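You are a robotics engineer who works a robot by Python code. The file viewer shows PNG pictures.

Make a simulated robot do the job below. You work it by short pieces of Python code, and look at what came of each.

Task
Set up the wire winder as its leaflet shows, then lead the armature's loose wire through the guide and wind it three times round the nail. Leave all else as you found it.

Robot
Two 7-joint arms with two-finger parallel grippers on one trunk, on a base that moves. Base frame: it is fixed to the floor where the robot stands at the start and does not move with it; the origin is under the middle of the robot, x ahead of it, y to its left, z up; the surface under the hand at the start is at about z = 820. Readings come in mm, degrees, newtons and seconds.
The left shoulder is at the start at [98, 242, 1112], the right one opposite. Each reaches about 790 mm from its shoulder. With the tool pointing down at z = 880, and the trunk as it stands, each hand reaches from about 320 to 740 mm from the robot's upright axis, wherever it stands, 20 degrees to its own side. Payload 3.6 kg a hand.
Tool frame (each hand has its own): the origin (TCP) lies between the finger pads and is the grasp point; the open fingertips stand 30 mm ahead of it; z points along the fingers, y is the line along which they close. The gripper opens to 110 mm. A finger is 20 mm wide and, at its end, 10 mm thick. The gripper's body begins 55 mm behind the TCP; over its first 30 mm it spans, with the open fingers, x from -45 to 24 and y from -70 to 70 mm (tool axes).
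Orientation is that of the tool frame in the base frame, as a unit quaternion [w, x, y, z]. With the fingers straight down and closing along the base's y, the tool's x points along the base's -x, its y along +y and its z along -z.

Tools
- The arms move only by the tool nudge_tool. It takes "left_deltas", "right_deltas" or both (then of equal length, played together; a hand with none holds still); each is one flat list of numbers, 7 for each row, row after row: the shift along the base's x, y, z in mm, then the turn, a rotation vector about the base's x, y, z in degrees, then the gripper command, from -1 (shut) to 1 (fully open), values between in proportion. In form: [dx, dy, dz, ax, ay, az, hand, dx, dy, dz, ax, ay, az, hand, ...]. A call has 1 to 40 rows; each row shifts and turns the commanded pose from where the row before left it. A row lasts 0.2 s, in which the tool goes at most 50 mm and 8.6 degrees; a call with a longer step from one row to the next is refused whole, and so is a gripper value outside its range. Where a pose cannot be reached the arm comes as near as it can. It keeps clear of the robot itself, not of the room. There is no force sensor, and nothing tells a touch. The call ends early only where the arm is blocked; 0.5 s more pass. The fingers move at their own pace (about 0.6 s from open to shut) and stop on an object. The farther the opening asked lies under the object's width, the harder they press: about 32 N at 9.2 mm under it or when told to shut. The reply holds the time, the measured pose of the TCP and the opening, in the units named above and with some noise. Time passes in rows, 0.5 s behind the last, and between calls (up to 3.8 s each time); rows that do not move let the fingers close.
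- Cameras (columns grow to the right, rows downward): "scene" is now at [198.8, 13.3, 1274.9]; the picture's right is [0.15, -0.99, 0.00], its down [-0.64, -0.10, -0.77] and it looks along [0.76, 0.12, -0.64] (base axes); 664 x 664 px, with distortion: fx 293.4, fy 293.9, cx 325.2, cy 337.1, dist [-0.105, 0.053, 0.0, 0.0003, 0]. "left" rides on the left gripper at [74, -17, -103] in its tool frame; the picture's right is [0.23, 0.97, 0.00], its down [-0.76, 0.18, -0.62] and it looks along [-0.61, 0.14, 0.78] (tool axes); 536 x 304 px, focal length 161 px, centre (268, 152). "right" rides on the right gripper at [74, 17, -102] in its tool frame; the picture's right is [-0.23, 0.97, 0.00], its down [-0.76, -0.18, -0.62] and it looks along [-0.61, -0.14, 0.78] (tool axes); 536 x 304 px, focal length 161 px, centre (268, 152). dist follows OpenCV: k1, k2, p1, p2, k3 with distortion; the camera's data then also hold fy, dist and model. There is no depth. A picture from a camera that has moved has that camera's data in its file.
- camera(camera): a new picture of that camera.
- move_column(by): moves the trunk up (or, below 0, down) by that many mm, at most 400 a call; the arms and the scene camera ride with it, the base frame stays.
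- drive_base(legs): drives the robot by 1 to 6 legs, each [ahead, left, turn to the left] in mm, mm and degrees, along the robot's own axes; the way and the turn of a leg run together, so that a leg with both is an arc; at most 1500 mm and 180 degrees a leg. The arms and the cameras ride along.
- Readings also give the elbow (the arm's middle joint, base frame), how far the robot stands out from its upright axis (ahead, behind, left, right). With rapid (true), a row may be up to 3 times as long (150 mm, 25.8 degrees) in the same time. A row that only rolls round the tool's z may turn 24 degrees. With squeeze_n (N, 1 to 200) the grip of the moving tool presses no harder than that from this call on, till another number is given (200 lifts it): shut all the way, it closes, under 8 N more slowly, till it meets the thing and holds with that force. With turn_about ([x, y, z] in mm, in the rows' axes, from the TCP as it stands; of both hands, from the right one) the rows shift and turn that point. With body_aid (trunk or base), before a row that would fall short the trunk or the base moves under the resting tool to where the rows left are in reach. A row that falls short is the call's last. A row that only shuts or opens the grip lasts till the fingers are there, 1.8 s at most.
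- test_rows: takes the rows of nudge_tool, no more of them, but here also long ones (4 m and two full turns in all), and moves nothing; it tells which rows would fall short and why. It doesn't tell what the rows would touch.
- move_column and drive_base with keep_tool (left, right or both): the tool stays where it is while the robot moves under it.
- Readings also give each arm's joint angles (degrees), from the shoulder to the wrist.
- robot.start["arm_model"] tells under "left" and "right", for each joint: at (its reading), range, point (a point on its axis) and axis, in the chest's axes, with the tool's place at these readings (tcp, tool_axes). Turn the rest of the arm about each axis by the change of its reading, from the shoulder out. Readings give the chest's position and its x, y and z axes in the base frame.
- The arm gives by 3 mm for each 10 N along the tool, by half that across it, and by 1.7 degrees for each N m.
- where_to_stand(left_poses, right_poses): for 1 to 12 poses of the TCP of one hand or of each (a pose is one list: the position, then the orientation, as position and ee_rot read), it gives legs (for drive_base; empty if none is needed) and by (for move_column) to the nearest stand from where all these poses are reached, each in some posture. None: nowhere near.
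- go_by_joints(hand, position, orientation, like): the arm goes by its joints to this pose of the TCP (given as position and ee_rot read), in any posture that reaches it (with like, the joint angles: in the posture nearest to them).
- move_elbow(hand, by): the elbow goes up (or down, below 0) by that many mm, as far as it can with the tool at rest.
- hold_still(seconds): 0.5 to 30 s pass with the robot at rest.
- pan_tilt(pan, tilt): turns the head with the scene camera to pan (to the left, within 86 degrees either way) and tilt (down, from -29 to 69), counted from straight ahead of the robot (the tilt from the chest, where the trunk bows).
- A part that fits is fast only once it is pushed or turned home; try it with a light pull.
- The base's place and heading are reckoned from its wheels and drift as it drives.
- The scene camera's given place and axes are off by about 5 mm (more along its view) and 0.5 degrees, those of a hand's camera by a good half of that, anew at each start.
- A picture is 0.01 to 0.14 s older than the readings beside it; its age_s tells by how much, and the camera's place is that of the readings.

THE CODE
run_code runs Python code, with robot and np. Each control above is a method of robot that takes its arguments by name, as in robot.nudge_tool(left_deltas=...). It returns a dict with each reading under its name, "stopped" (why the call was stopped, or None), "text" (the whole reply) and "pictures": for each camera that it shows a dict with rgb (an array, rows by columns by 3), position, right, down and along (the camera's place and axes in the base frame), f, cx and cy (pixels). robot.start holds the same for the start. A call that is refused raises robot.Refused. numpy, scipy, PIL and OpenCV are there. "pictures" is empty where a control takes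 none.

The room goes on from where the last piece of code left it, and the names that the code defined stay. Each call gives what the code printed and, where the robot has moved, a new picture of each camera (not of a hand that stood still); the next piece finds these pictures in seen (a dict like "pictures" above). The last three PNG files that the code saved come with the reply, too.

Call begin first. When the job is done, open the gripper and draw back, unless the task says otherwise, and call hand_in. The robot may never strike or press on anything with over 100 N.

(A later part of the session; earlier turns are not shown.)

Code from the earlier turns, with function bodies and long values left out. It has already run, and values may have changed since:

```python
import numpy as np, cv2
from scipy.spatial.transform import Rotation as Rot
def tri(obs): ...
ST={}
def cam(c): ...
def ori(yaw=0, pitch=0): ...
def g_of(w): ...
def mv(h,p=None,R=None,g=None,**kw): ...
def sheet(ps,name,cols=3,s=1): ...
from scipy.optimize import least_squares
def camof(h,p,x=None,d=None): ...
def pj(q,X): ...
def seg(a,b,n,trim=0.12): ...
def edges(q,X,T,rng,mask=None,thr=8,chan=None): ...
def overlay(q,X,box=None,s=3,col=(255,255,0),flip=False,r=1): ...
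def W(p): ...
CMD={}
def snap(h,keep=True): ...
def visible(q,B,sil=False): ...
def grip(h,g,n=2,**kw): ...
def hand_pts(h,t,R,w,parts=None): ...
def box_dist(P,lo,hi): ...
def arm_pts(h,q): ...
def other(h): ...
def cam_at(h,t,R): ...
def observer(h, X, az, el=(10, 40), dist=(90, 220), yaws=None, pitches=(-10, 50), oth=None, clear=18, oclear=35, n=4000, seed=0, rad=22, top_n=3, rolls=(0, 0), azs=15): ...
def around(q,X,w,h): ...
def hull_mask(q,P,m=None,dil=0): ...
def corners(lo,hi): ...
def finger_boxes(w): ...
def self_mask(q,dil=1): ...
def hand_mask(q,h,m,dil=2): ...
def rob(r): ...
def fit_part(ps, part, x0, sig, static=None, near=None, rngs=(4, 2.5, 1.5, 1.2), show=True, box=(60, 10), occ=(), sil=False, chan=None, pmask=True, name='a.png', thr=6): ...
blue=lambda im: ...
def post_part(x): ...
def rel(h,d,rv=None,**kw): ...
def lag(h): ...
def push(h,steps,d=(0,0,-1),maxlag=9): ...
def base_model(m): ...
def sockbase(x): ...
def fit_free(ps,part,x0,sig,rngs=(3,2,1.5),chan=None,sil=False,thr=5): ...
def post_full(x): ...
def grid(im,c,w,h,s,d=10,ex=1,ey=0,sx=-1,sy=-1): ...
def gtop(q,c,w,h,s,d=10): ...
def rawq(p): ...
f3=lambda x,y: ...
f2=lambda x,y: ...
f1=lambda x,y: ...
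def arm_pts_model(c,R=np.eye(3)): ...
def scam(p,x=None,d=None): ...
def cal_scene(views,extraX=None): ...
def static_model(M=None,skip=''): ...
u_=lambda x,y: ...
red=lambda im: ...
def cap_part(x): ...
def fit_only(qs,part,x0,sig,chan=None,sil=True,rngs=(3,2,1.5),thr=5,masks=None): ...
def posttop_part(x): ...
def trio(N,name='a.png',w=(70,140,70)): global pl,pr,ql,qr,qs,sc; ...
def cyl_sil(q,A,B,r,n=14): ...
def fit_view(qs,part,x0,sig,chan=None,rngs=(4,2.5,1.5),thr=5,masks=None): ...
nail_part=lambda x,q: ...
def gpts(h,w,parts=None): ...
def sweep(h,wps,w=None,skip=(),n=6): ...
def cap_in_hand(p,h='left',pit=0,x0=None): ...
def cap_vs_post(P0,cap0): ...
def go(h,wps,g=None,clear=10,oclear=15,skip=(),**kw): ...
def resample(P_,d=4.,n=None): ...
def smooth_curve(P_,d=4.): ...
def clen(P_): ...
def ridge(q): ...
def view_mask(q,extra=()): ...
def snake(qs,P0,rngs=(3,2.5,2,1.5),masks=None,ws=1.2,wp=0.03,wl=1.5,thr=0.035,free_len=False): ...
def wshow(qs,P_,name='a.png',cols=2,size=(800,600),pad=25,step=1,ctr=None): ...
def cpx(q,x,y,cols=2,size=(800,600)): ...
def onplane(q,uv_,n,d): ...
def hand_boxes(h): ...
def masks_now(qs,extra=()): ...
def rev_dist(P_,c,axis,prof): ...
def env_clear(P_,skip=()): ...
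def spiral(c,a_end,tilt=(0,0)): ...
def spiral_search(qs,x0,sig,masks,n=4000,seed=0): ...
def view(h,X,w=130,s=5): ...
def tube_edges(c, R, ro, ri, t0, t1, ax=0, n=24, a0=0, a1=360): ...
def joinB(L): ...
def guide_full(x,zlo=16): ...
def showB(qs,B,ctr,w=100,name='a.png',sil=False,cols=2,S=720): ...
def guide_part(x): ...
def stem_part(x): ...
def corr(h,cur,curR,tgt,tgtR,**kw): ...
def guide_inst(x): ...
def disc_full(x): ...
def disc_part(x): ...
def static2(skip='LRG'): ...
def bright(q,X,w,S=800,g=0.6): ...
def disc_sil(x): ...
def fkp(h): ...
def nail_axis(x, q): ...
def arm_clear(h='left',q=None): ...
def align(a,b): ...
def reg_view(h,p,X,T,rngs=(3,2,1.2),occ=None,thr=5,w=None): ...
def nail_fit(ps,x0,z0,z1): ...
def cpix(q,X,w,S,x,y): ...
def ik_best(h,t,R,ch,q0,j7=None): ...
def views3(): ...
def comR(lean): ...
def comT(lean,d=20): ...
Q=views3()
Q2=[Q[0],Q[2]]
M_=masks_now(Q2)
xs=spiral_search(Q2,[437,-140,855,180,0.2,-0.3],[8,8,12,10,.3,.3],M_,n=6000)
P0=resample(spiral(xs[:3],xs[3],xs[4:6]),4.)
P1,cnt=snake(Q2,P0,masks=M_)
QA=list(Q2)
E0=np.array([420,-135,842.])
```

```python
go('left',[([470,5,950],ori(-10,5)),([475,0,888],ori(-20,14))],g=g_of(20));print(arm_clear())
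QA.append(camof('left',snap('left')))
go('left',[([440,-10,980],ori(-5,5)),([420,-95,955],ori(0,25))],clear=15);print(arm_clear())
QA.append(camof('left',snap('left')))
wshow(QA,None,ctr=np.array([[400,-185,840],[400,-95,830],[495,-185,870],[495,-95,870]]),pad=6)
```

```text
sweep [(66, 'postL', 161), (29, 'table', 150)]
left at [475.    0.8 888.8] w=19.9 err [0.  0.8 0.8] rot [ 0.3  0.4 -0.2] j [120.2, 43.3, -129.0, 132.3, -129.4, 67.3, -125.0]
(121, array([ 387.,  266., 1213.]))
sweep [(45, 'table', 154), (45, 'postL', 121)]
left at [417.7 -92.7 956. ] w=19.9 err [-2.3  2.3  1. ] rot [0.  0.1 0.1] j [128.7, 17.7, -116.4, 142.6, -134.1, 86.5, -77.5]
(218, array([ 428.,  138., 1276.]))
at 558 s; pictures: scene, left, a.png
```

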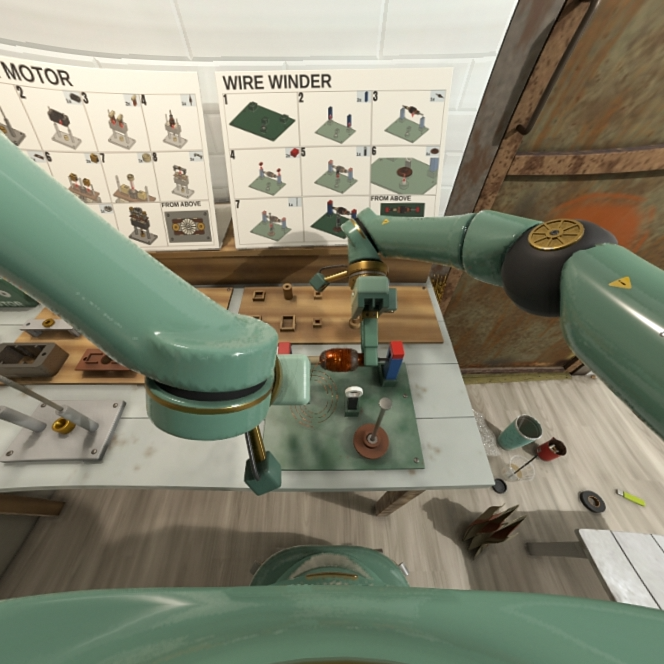

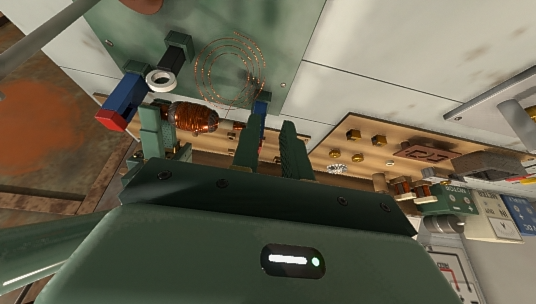

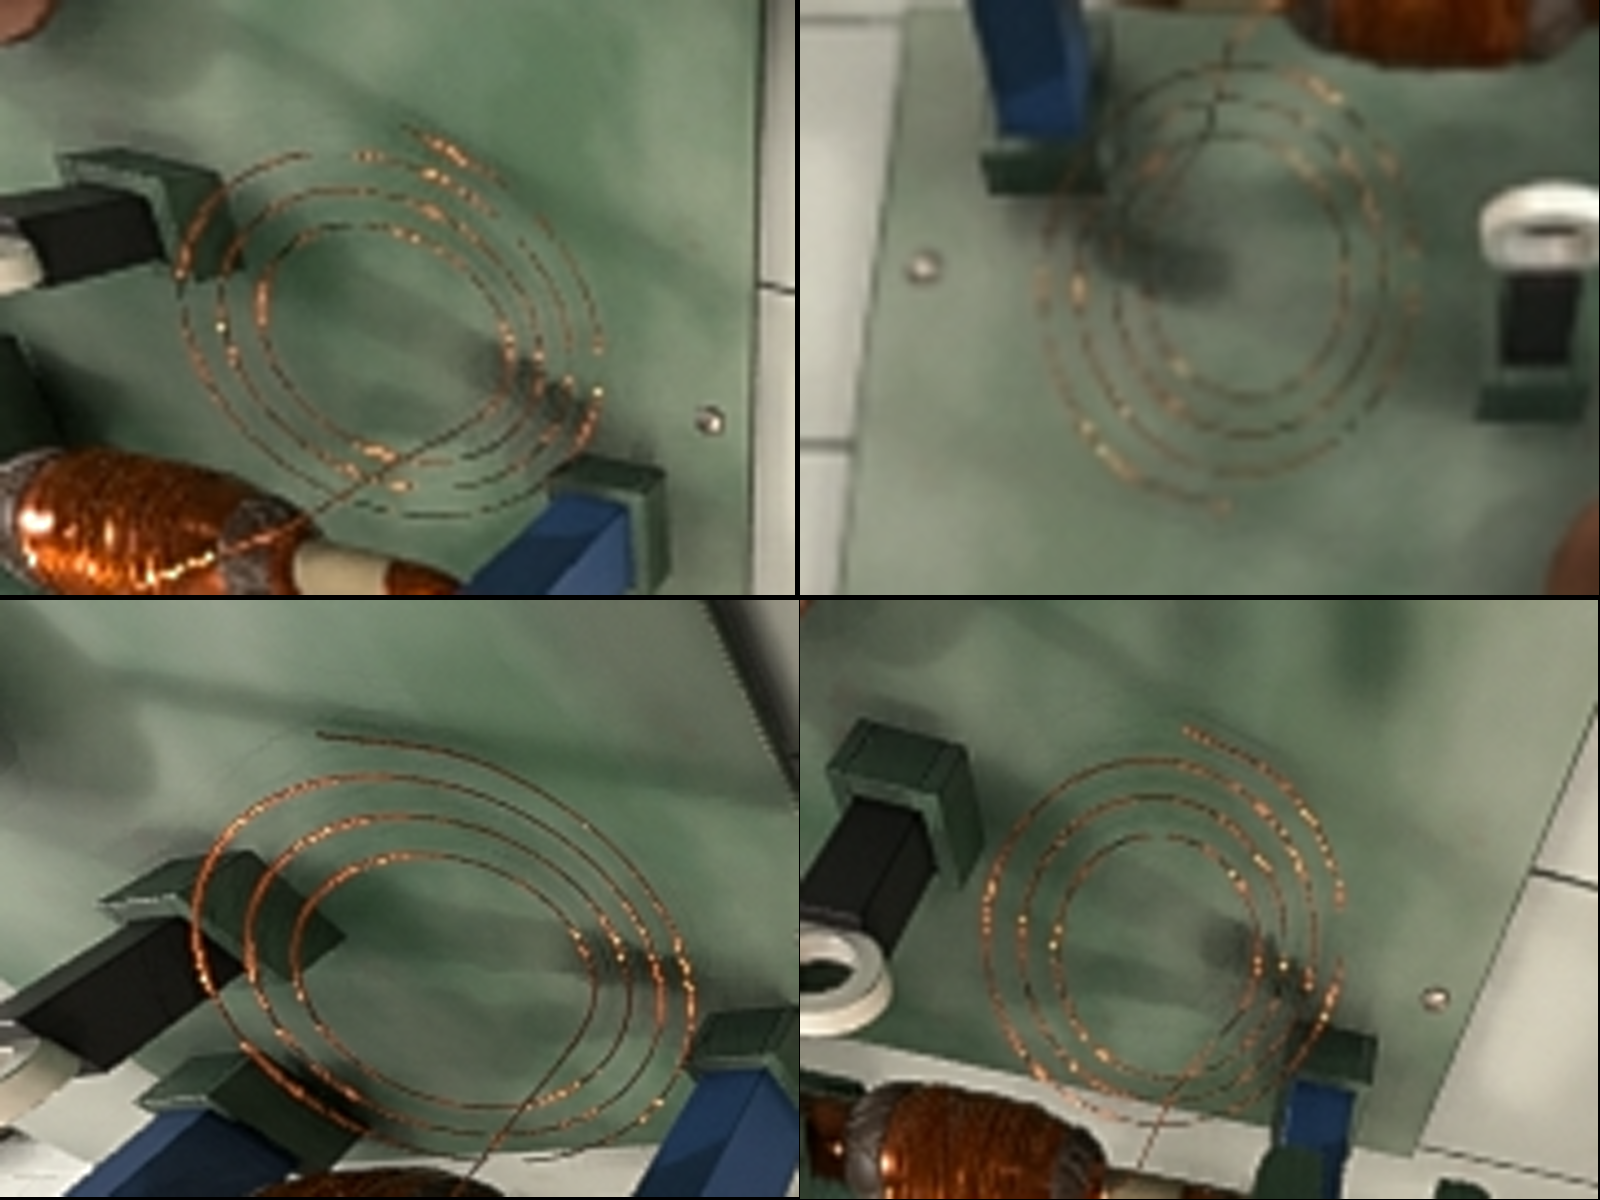

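```python
def trix(Q,pts): 
    return tri([(Q[i],*cpx(Q[i],x,y)) for i,x,y in pts])
print(trix(QA,[(0,405,127),(1,1228,507),(2,318,734),(3,1186,730)]))
M_=[view_mask(q) for q in QA]
xs=spiral_search(QA,[450,-143,852,180,0.2,-0.25],[5,5,8,6,.2,.2],M_,n=6000)
P0=resample(spiral(xs[:3],xs[3],xs[4:6]),4.)
P1,cnt=snake(QA,P0,masks=M_,rngs=(4,3,3,2.5,2,1.5),free_len=True)
wshow(QA,P1,step=2,pad=8);print(P1[::8].round(0),P1[-1])
```

```text
(array([ 408.74, -144.99,  835.06]), [array([-0.9,  0.6]), array([0. , 0.7]), array([ 0.3, -0.5]), array([0.7, 0.5])])
spiral [ 454.5  -147.66  847.16  178.36    0.21   -0.29] 0.1993919
[[ 470. -131.  850.]
 [ 446. -129.  834.]
 [ 430. -153.  840.]
 [ 444. -168.  861.]
 [ 471. -157.  869.]
 [ 479. -132.  854.]
 [ 457. -114.  842.]
 [ 435. -129.  830.]
 [ 424. -156.  838.]
 [ 439. -175.  858.]
 [ 471. -177.  860.]
 [ 493. -158.  850.]
 [ 486. -130.  845.]
 [ 462. -112.  837.]
 [ 433. -120.  829.]
 [ 417. -147.  833.]
 [ 422. -173.  850.]
 [ 448. -185.  862.]
 [ 479. -180.  864.]
 [ 499. -159.  854.]
 [ 496. -131.  848.]
 [ 475. -108.  843.]
 [ 446. -106.  831.]
 [ 420. -122.  829.]] [ 409.74 -142.92  834.45]
at 558 s; pictures: a.png
```

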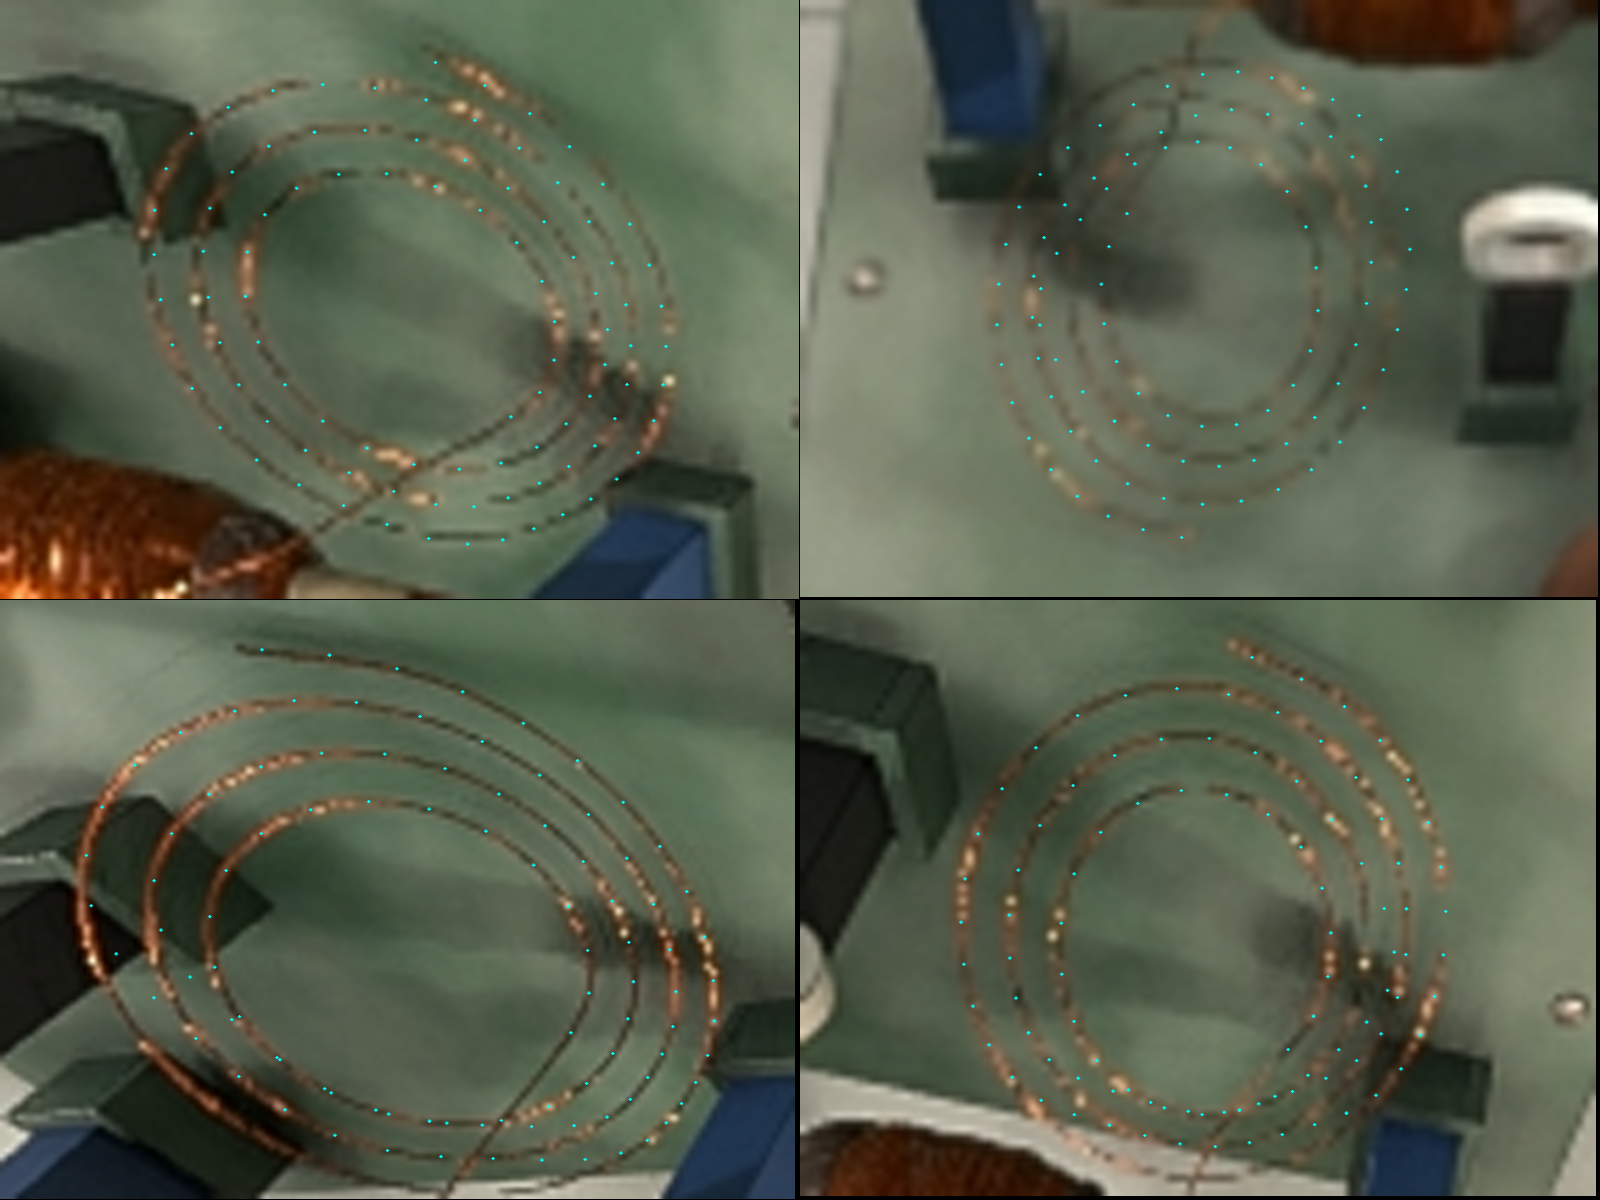

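```python
go('left',[([430,-60,1000],ori(0,0))])
go('left',[([430,-60,1000],ori(90,0)),([430,-60,1000],ori(180,0)),([430,-60,1000],ori(248,0))],astep=20)
Re=ori(248,0)
go('left',[([410.5,-137.5,960],Re),([410.5,-137.5,885],Re)],g=g_of(24),step=20);print(arm_clear())
pe=snap('left');qe=camof('left',pe)
wshow([qe],P1,ctr=np.array([[400,-165,840],[440,-105,830]]),pad=10,cols=1,size=(1000,800))
```

```text
sweep [(48, 'postL', 128)]
left at [ 430.1  -58.9 1002.3] w=19.9 err [0.1 1.1 2.3] rot [-0.   0.4 -0.2] j [130.6, 33.3, -110.8, 129.4, -97.0, 85.8, -116.0]
sweep [(64, 'postL', 141), (65, 'postL', 138), (64, 'postL', 141)]
left at [ 431.   -58.5 1000.7] w=19.9 err [1.  1.5 0.7] rot [-0.2  0.1  0.2] j [115.7, 36.1, -96.6, 129.1, -110.3, 101.5, 129.0]
sweep [(46, 'guide', 94), (28, 'table', 67)]
left at [ 412.5 -135.5  885.4] w=23.8 err [2.  2.  0.4] rot [-0.1  0.2 -0.2] j [101.8, 18.9, -105.2, 122.8, -124.4, 91.7, 145.5]
(126, array([ 456.,  143., 1145.]))
at 564 s; pictures: scene, left, a.png
```

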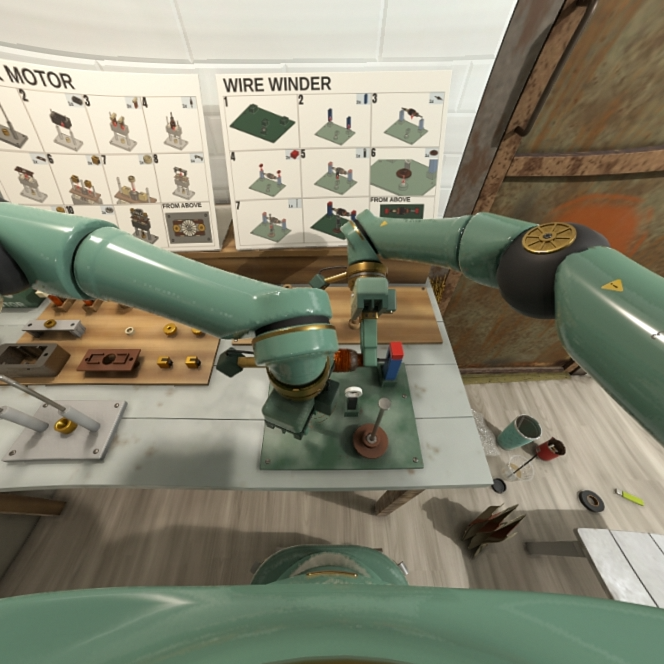

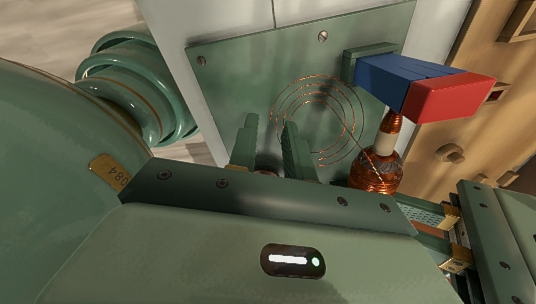

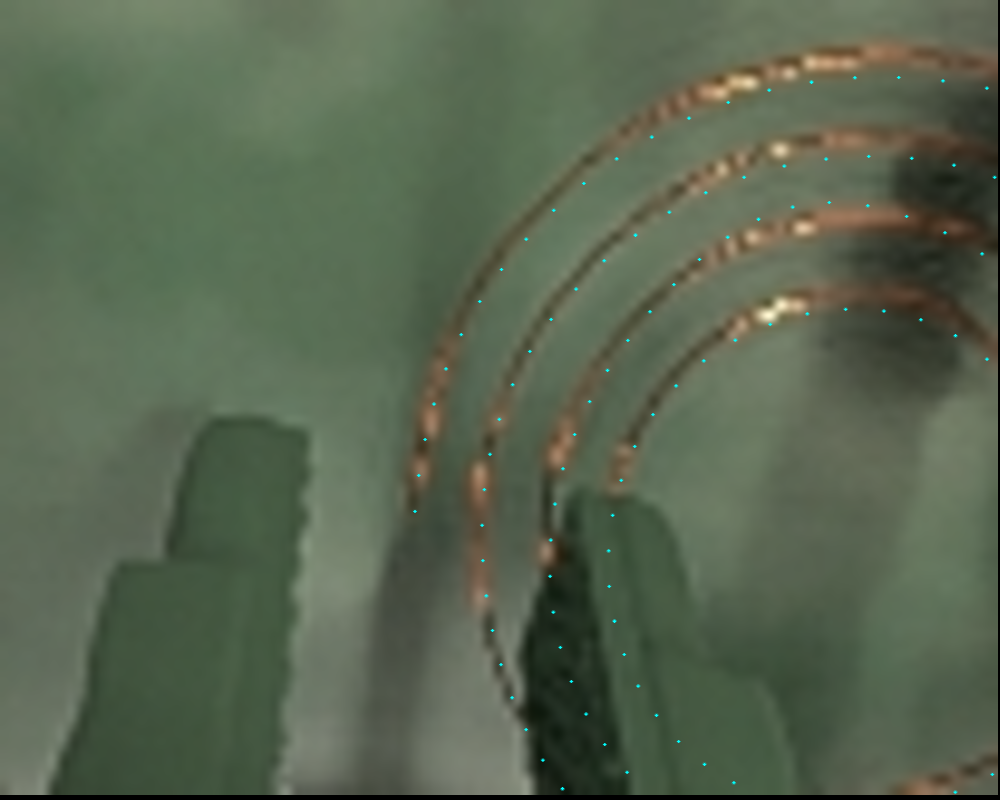

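```python
def stat_now():
    B=static_model(skip='LRGN');return B
def regq(q,rngs=(4,2.5,1.5),thr=6,sig=(.8,.8,.8,.12,.12,.12),verbose=False):
    B=stat_now();D=np.zeros(6)
    def app(d):
        r=dict(q);r.pop('ridge',None);Rr=Rot.from_rotvec(d[3:],degrees=True).as_matrix();r['position']=q['position']+d[:3]
        for k in('right','down','along'): r[k]=Rr@q[k]
        if 'Q' in q: r['Q']=Rr@q['Q'];r['R']=Rr@q['R'];r['t']=r['position']+Rr@(q['t']-q['position'])
        return r
    m=self_mask(q,2) if 'h' in q else None
    for rng in rngs:
        e=list(edges(app(D),B[0],B[1],rng,m,thr));e[2]&=visible(q,B)
        D=least_squares(lambda d:np.concatenate([rob(((pj(app(d),B[0])-e[0])*e[1]).sum(1)/0.6)[e[2]],d/np.array(sig)]),D,max_nfev=10).x
    if verbose: print('reg',D.round(2),e[2].sum())
    return app(D)
QB=[regq(q,verbose=True) for q in (QA[0],QA[2],QA[3],qe)]
M_=[view_mask(q) for q in QB]
n=len(P1);A_,cA=snake(QB,P1[n-20:],masks=M_,rngs=(2,2,1.5,1.5));i2=np.linalg.norm(P1[:n-30]-P1[-1],axis=1).argmin();B_,cB=snake(QB,P1[i2-16:i2+10],masks=M_,rngs=(2,2,1.5,1.5))
print(A_[-8:].round(1),cA[-8:]);print(B_[10:].round(1))
print('end',trix([QB[0]|{'crop':QA[0]['crop']}],[(0,0,0)]) if False else '')
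print('tool',qe['t'],CMD['left'][0])
f=lambda P:((P-[410.5,-137.5,856.4])@Re).round(1)
print(f(A_[-8:]));print(f(B_[10:22]))
wshow(QB,np.vstack([A_,B_]),ctr=np.array([[400,-160,840],[430,-115,830]]),pad=6)
```

```text
reg [ 0.47 -0.18  0.36 -0.12  0.02  0.04] 179
reg [-0.01  1.04  0.59 -0.05  0.   -0.  ] 170
reg [ 0.47 -0.17  0.55  0.04 -0.06 -0.01] 146
reg [-0.22 -1.16  1.52 -0.03 -0.12 -0.08] 101
[[ 425.7 -117.2  827.9]
 [ 422.8 -119.8  828.3]
 [ 420.1 -122.6  828.8]
 [ 417.7 -125.6  829.6]
 [ 415.6 -128.8  830.5]
 [ 413.9 -132.2  831.6]
 [ 412.4 -135.7  832.8]
 [ 411.2 -139.4  834.2]] [4. 4. 3. 3. 4. 4. 4. 4.]
[[ 427.5 -126.9  827.8]
 [ 424.9 -129.9  828.4]
 [ 422.5 -133.   829.3]
 [ 420.5 -136.3  830.4]
 [ 418.9 -139.8  831.7]
 [ 417.6 -143.4  833.1]
 [ 416.8 -147.   834.6]
 [ 416.3 -150.7  836.3]
 [ 416.2 -154.3  838.1]
 [ 416.5 -157.9  840. ]
 [ 417.1 -161.3  842. ]
 [ 418.1 -164.6  844.1]
 [ 419.5 -167.7  846.3]
 [ 421.1 -170.5  848.6]
 [ 423.2 -173.2  851. ]
 [ 425.5 -175.6  853.4]]
end 
tool [ 411.22 -134.81  886.37] [ 410.5 -137.5  885. ]
[[24.6  6.5 28.5]
 [21.   4.8 28.1]
 [17.4  3.3 27.6]
 [13.7  2.3 26.8]
 [10.   1.5 25.9]
 [ 6.2  1.2 24.8]
 [ 2.4  1.1 23.6]
 [-1.5  1.3 22.2]]
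[[ 16.2  11.8  28.6]
 [ 12.5  10.5  28. ]
 [  8.7   9.5  27.1]
 [  4.8   8.9  26. ]
 [  1.    8.6  24.7]
 [ -2.8   8.8  23.3]
 [ -6.5   9.4  21.8]
 [-10.   10.3  20.1]
 [-13.4  11.6  18.3]
 [-16.6  13.2  16.4]
 [-19.6  15.1  14.4]
 [-22.2  17.2  12.3]]
at 564 s; pictures: a.png
```

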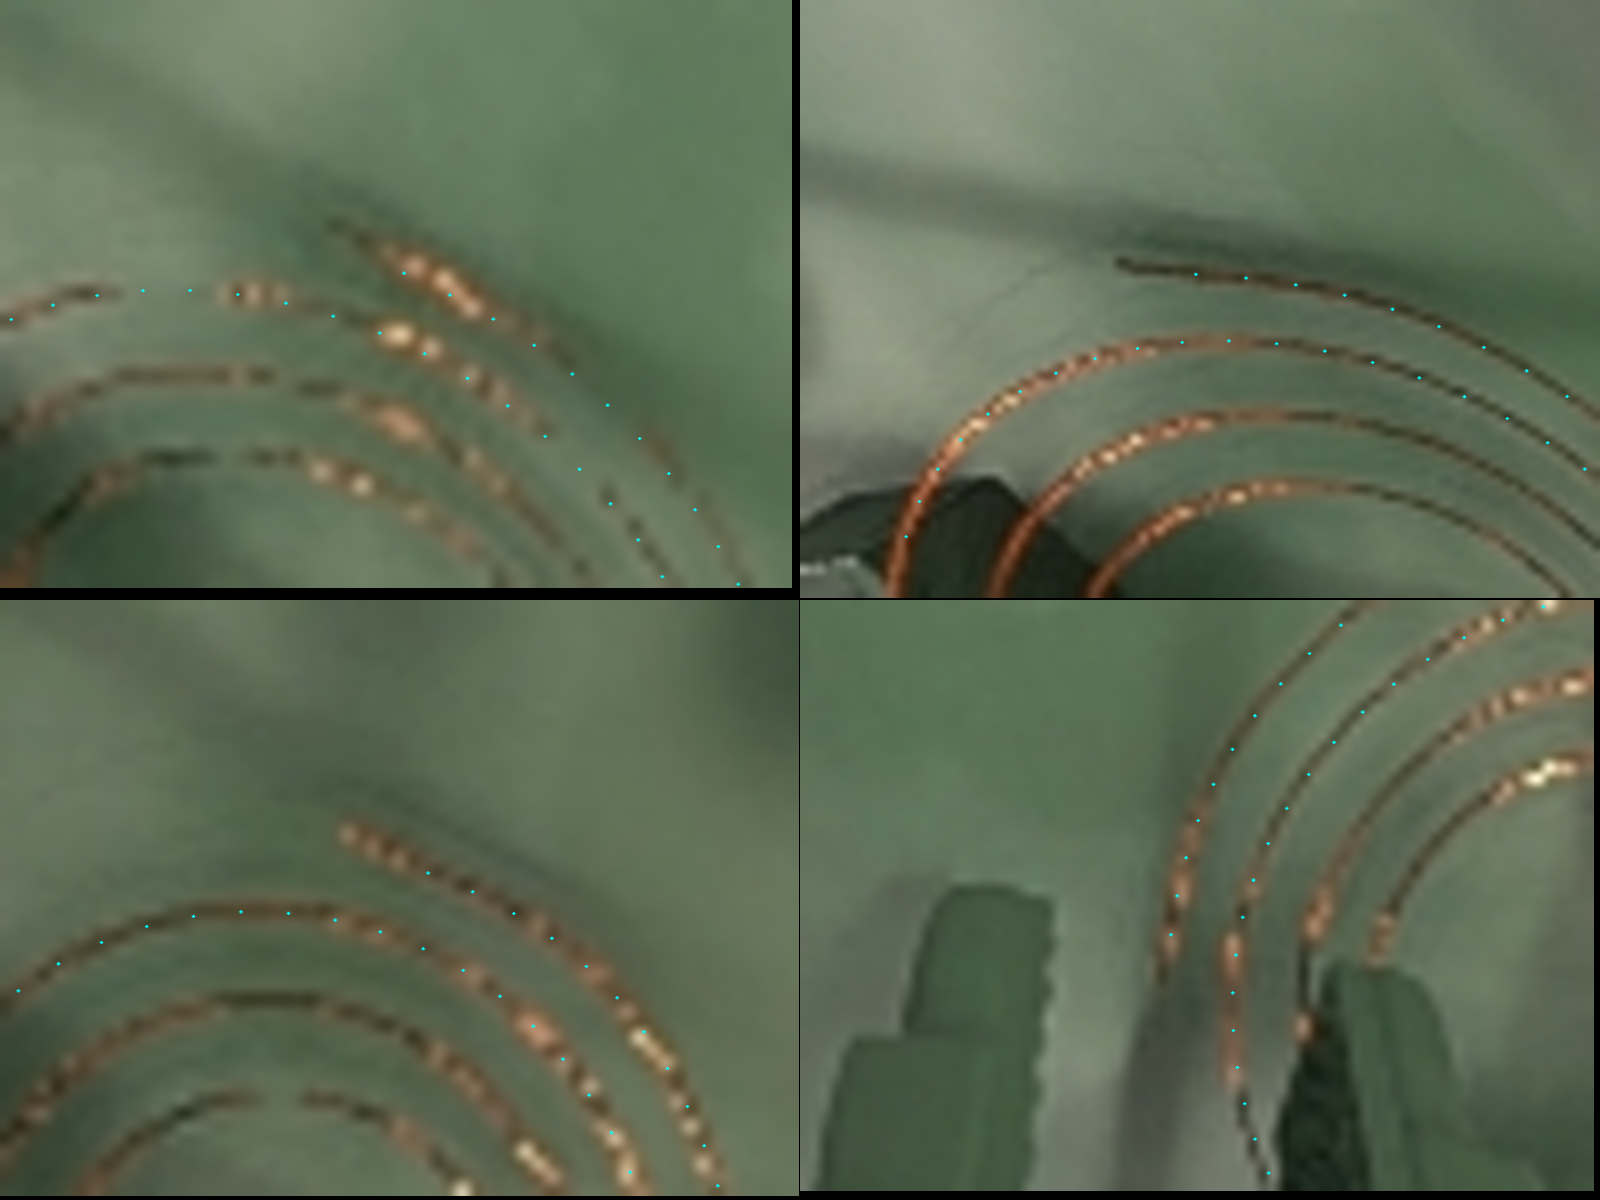

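```python
tgt=np.array([410.5,-137.5,0])-2*Re[:,0]
mv('left',[tgt[0]-0.7,tgt[1]-2.2,870.5],Re,g=g_of(10),step=8)
def look_end(P=None,w=60):
    q=regq(camof('left',snap('left')),verbose=True);print('tool',q['t'].round(1),'w',ST['left_grip_width'])
    pad=np.vstack([seg([-10,s*ST['left_grip_width']/2,30],[10,s*ST['left_grip_width']/2,30],6,0)[0] for s in(-1,1)])@q['R'].T+q['t']
    return q,pad
q,pad=look_end()
print(((A_[-5:]-q['t'])@q['R']).round(1));print(((B_[13:18]-q['t'])@q['R']).round(1))
sheet([overlay(q,np.vstack([A_,B_,pad]),around(q,[412,-137,835],60,60),14,col=(0,255,255))],'a.png',1)
```

```text
left at [ 410.5 -138.9  871.7] w=9.8 err [1.5 2.7 1.2] rot [-0.1  0.2 -0.2] j [100.0, 17.7, -106.3, 121.7, -126.1, 90.9, 146.4]
reg [ 0.21 -1.5   1.45 -0.05 -0.15 -0.12] 100
tool [ 409.6 -140.3  873.7] w 9.8
[[16.7  1.9 44.1]
 [12.9  1.2 43.1]
 [ 9.2  0.8 42. ]
 [ 5.3  0.8 40.8]
 [ 1.5  1.  39.5]]
[[ 7.9  8.5 43.3]
 [ 4.   8.3 42. ]
 [ 0.3  8.5 40.6]
 [-3.4  9.1 39.1]
 [-7.  10.1 37.4]]
at 565 s; pictures: scene, left, a.png
```

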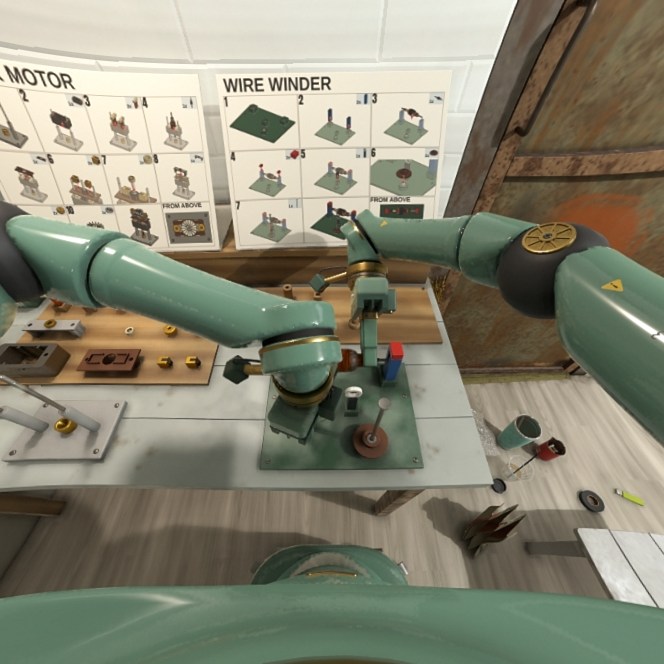

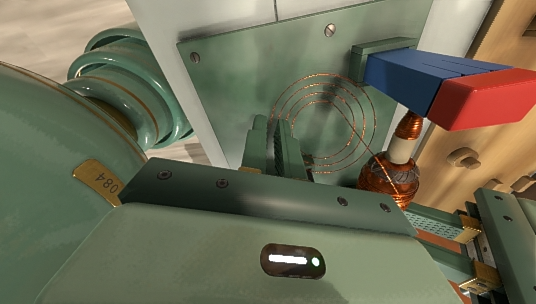

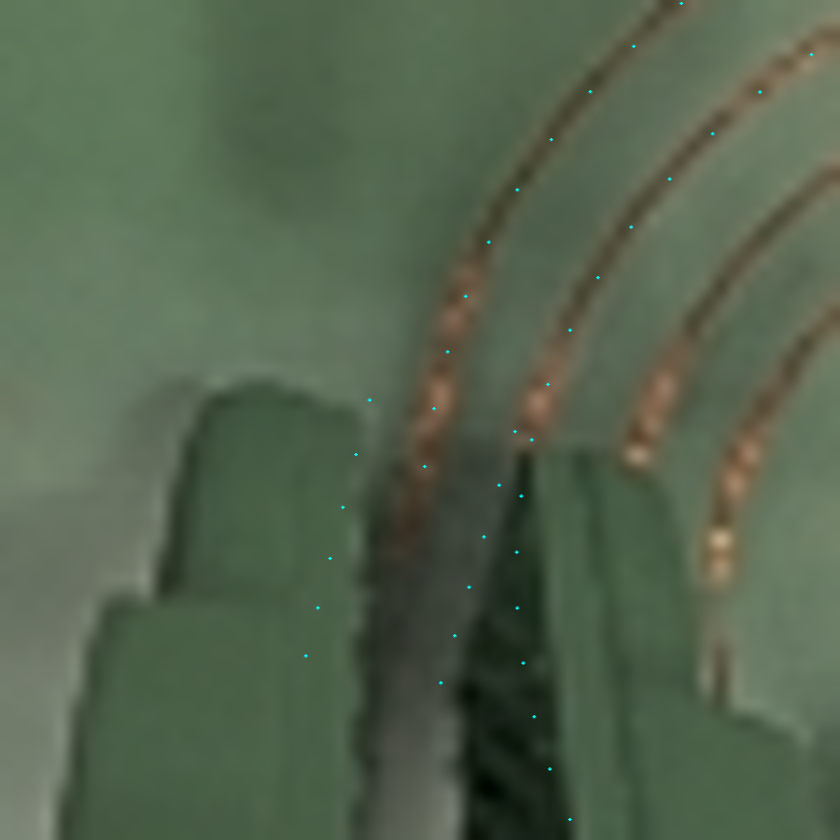

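```python
ims=[]
rel('left',-0.4*Re[:,1]+Re[:,0]*1+[0,0,-9],step=3,quiet=True)
q,pad=look_end();ims.append(overlay(q,pad,around(q,[412,-137,835],60,60),13,col=(0,255,255)))
rel('left',[0,0,-5],step=2,quiet=True);print(lag('left'))
q,pad=look_end();ims.append(overlay(q,pad,around(q,[412,-137,835],60,60),13,col=(0,255,255)))
sheet(ims,'a.png',2)
```

```text
reg [-0.15 -1.11  1.99 -0.11 -0.16 -0.13] 96
tool [ 409.3 -139.8  864. ] w 9.8
[0.85 0.71 1.17]
reg [-0.66 -0.64  0.55 -0.03 -0.08 -0.11] 93
tool [ 408.6 -139.9  858.4] w 9.8
at 568 s; pictures: scene, left, a.png
```

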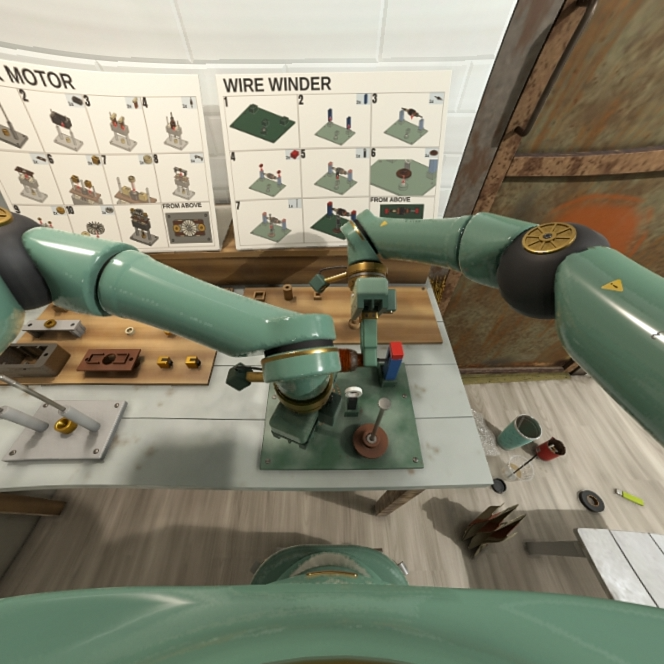

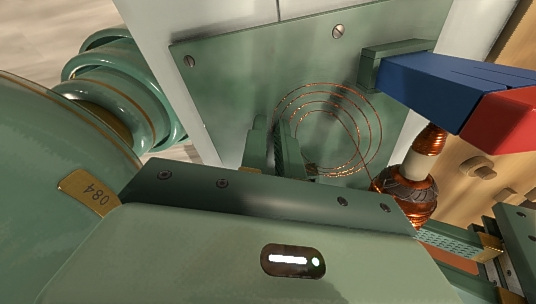

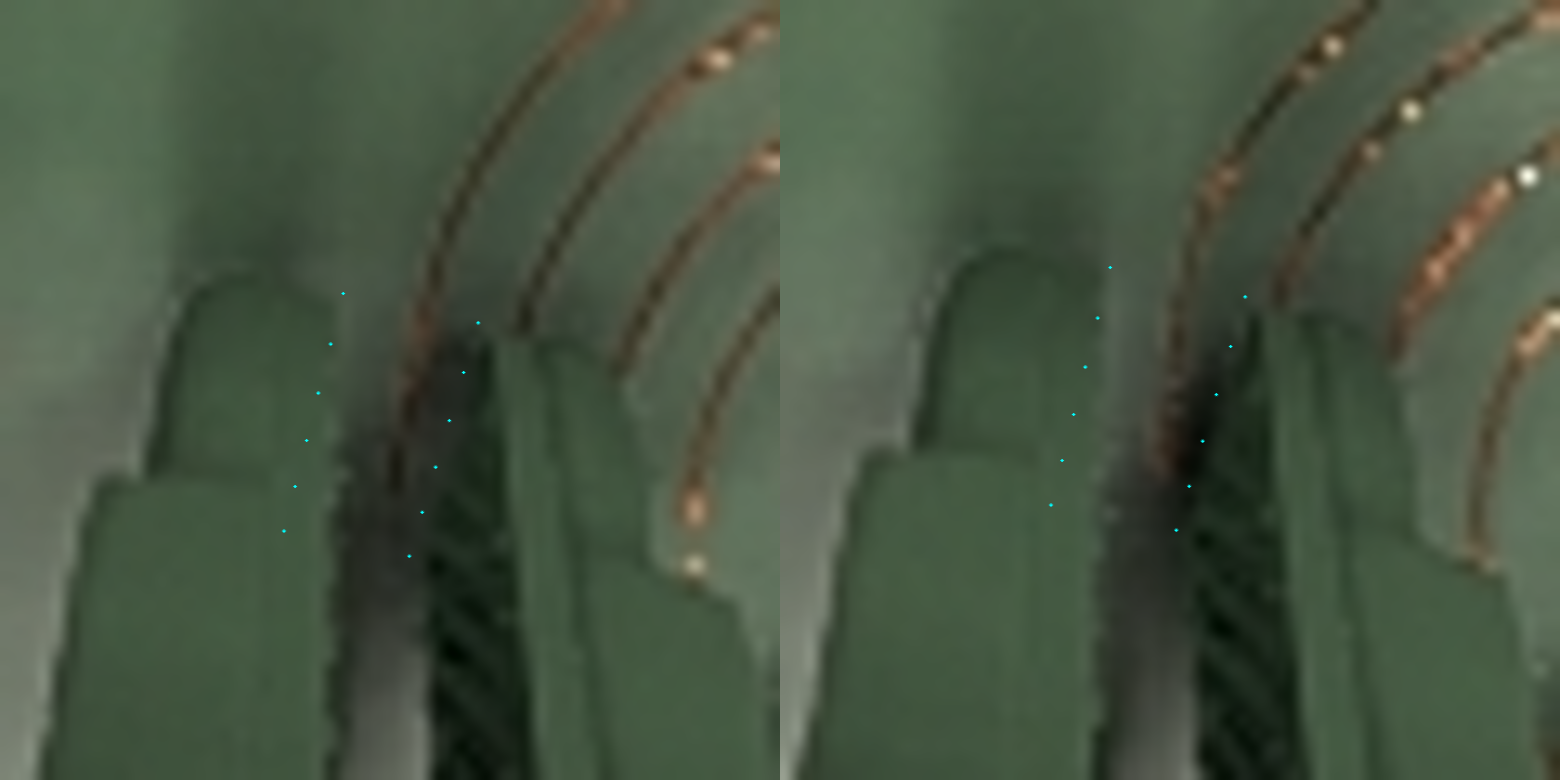

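```python
rel('left',[0,0,-0.6],quiet=True)
grip('left',-1,2)
ims=[]
q,pad=look_end();ims.append(overlay(q,None,around(q,[412,-137,835],100,100),7.8))
rel('left',[-4,0,8],step=3,quiet=True)
rel('left',[-16,2,20],step=8,quiet=True)
q,pad=look_end();ims.append(overlay(q,None,around(q,[425,-137,850],140,140),780/140))
sheet([cv2.resize(i,(780,780)) for i in ims],'a.png',2)
```

```text
left width 0.0
reg [ 0.   -0.62  0.79  0.01 -0.09 -0.14] 95
tool [ 408.2 -139.9  857.9] w 0.0
reg [ 0.61 -0.93 -0.14 -0.01 -0.08 -0.03] 152
tool [ 390.2 -138.   885.2] w 0.0
at 572 s; pictures: scene, left, a.png
```

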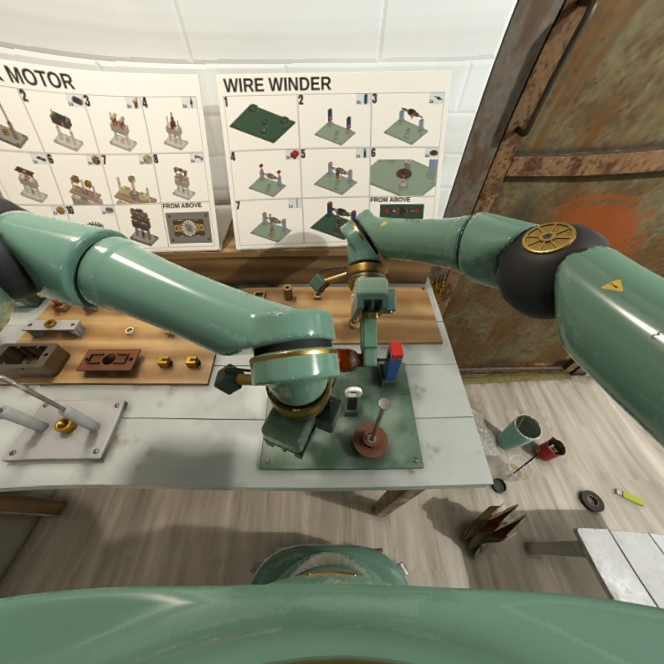

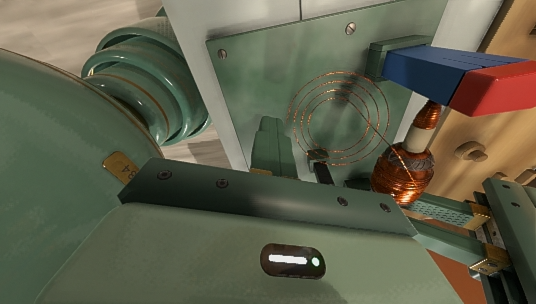

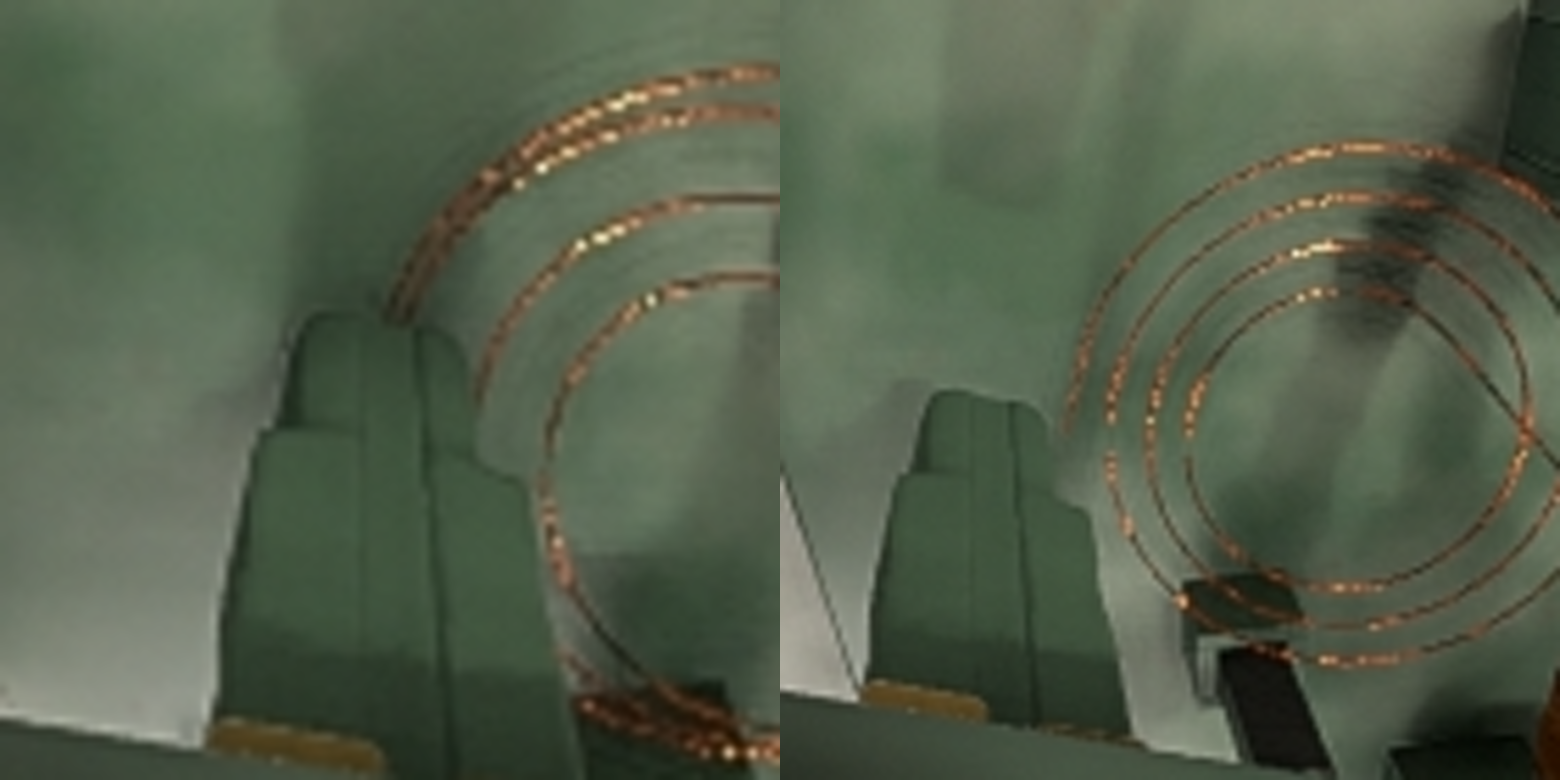

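```python
QC=[regq(camof('left',snap('left')))]
go('left',[([400,-130,930],ori(248,0))],g=g_of(24));QC.append(regq(camof('left',snap('left'))))
go('left',[([420,-120,960],ori(215,0)),([425,-110,950],ori(190,0))]);QC.append(regq(camof('left',snap('left'))))
go('left',[([420,-40,930],ori(200,0))]);QC.append(regq(camof('left',snap('left'))))
QC.append(regq(scam(cam('scene')),sig=(2,2,2,.3,.3,.3),verbose=True))
M_=[view_mask(q,[] if 'h' in q else hand_boxes('left')) for q in QC]
xs=spiral_search(QC,xs,[3,3,4,3,.1,.1],M_,n=5000)
P0=resample(spiral(xs[:3],xs[3],xs[4:6]),4.)
P1,cnt=snake(QC,P0,masks=M_,rngs=(2.5,2,2,1.5,1.5),free_len=True)
wshow(QC,P1,step=2,pad=8,cols=3,size=(640,560));print(P1[::6].round(0),P1[-1])
```

```text
sweep [(35, 'table', 82)]
left at [ 401.7 -129.5  931.2] w=23.9 err [1.7 0.5 1.2] rot [-0.2  0.2 -0.2] j [107.4, 20.7, -100.7, 127.4, -118.7, 95.1, 145.6]
sweep [(49, 'nailh', 94), (51, 'postL', 93)]
left at [ 424.7 -108.2  951.7] w=23.9 err [-0.3  1.8  1.7] rot [-0.3  0.  -0.4] j [115.3, 24.6, -104.7, 125.8, -110.4, 89.6, 82.5]
sweep [(48, 'postL', 101)]
left at [421.5 -38.  931.5] w=23.9 err [1.5 2.  1.5] rot [-0.5 -0.1 -0.2] j [114.1, 38.4, -110.2, 133.5, -115.9, 87.9, 87.7]
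reg [ 2.07 -1.16 -0.09  0.18  0.42 -0.11] 188
spiral [ 454.33 -150.51  848.87  172.04    0.19   -0.33] 0.22732262
[[ 468. -133.  851.]
 [ 452. -128.  836.]
 [ 434. -142.  833.]
 [ 430. -161.  845.]
 [ 443. -173.  859.]
 [ 466. -174.  860.]
 [ 482. -158.  856.]
 [ 481. -136.  848.]
 [ 464. -122.  839.]
 [ 443. -125.  830.]
 [ 426. -141.  830.]
 [ 423. -162.  842.]
 [ 434. -179.  852.]
 [ 456. -186.  859.]
 [ 477. -176.  862.]
 [ 488. -155.  860.]
 [ 484. -132.  855.]
 [ 471. -116.  844.]
 [ 450. -114.  832.]
 [ 429. -125.  827.]
 [ 416. -145.  832.]
 [ 416. -166.  843.]
 [ 428. -181.  857.]
 [ 448. -184.  870.]
 [ 471. -180.  871.]
 [ 491. -171.  864.]
 [ 495. -149.  863.]
 [ 488. -127.  861.]
 [ 477. -112.  846.]
 [ 457. -106.  834.]
 [ 435. -111.  828.]
 [ 417. -126.  828.]] [ 408.61 -143.71  832.75]
at 576 s; pictures: scene, left, a.png
```

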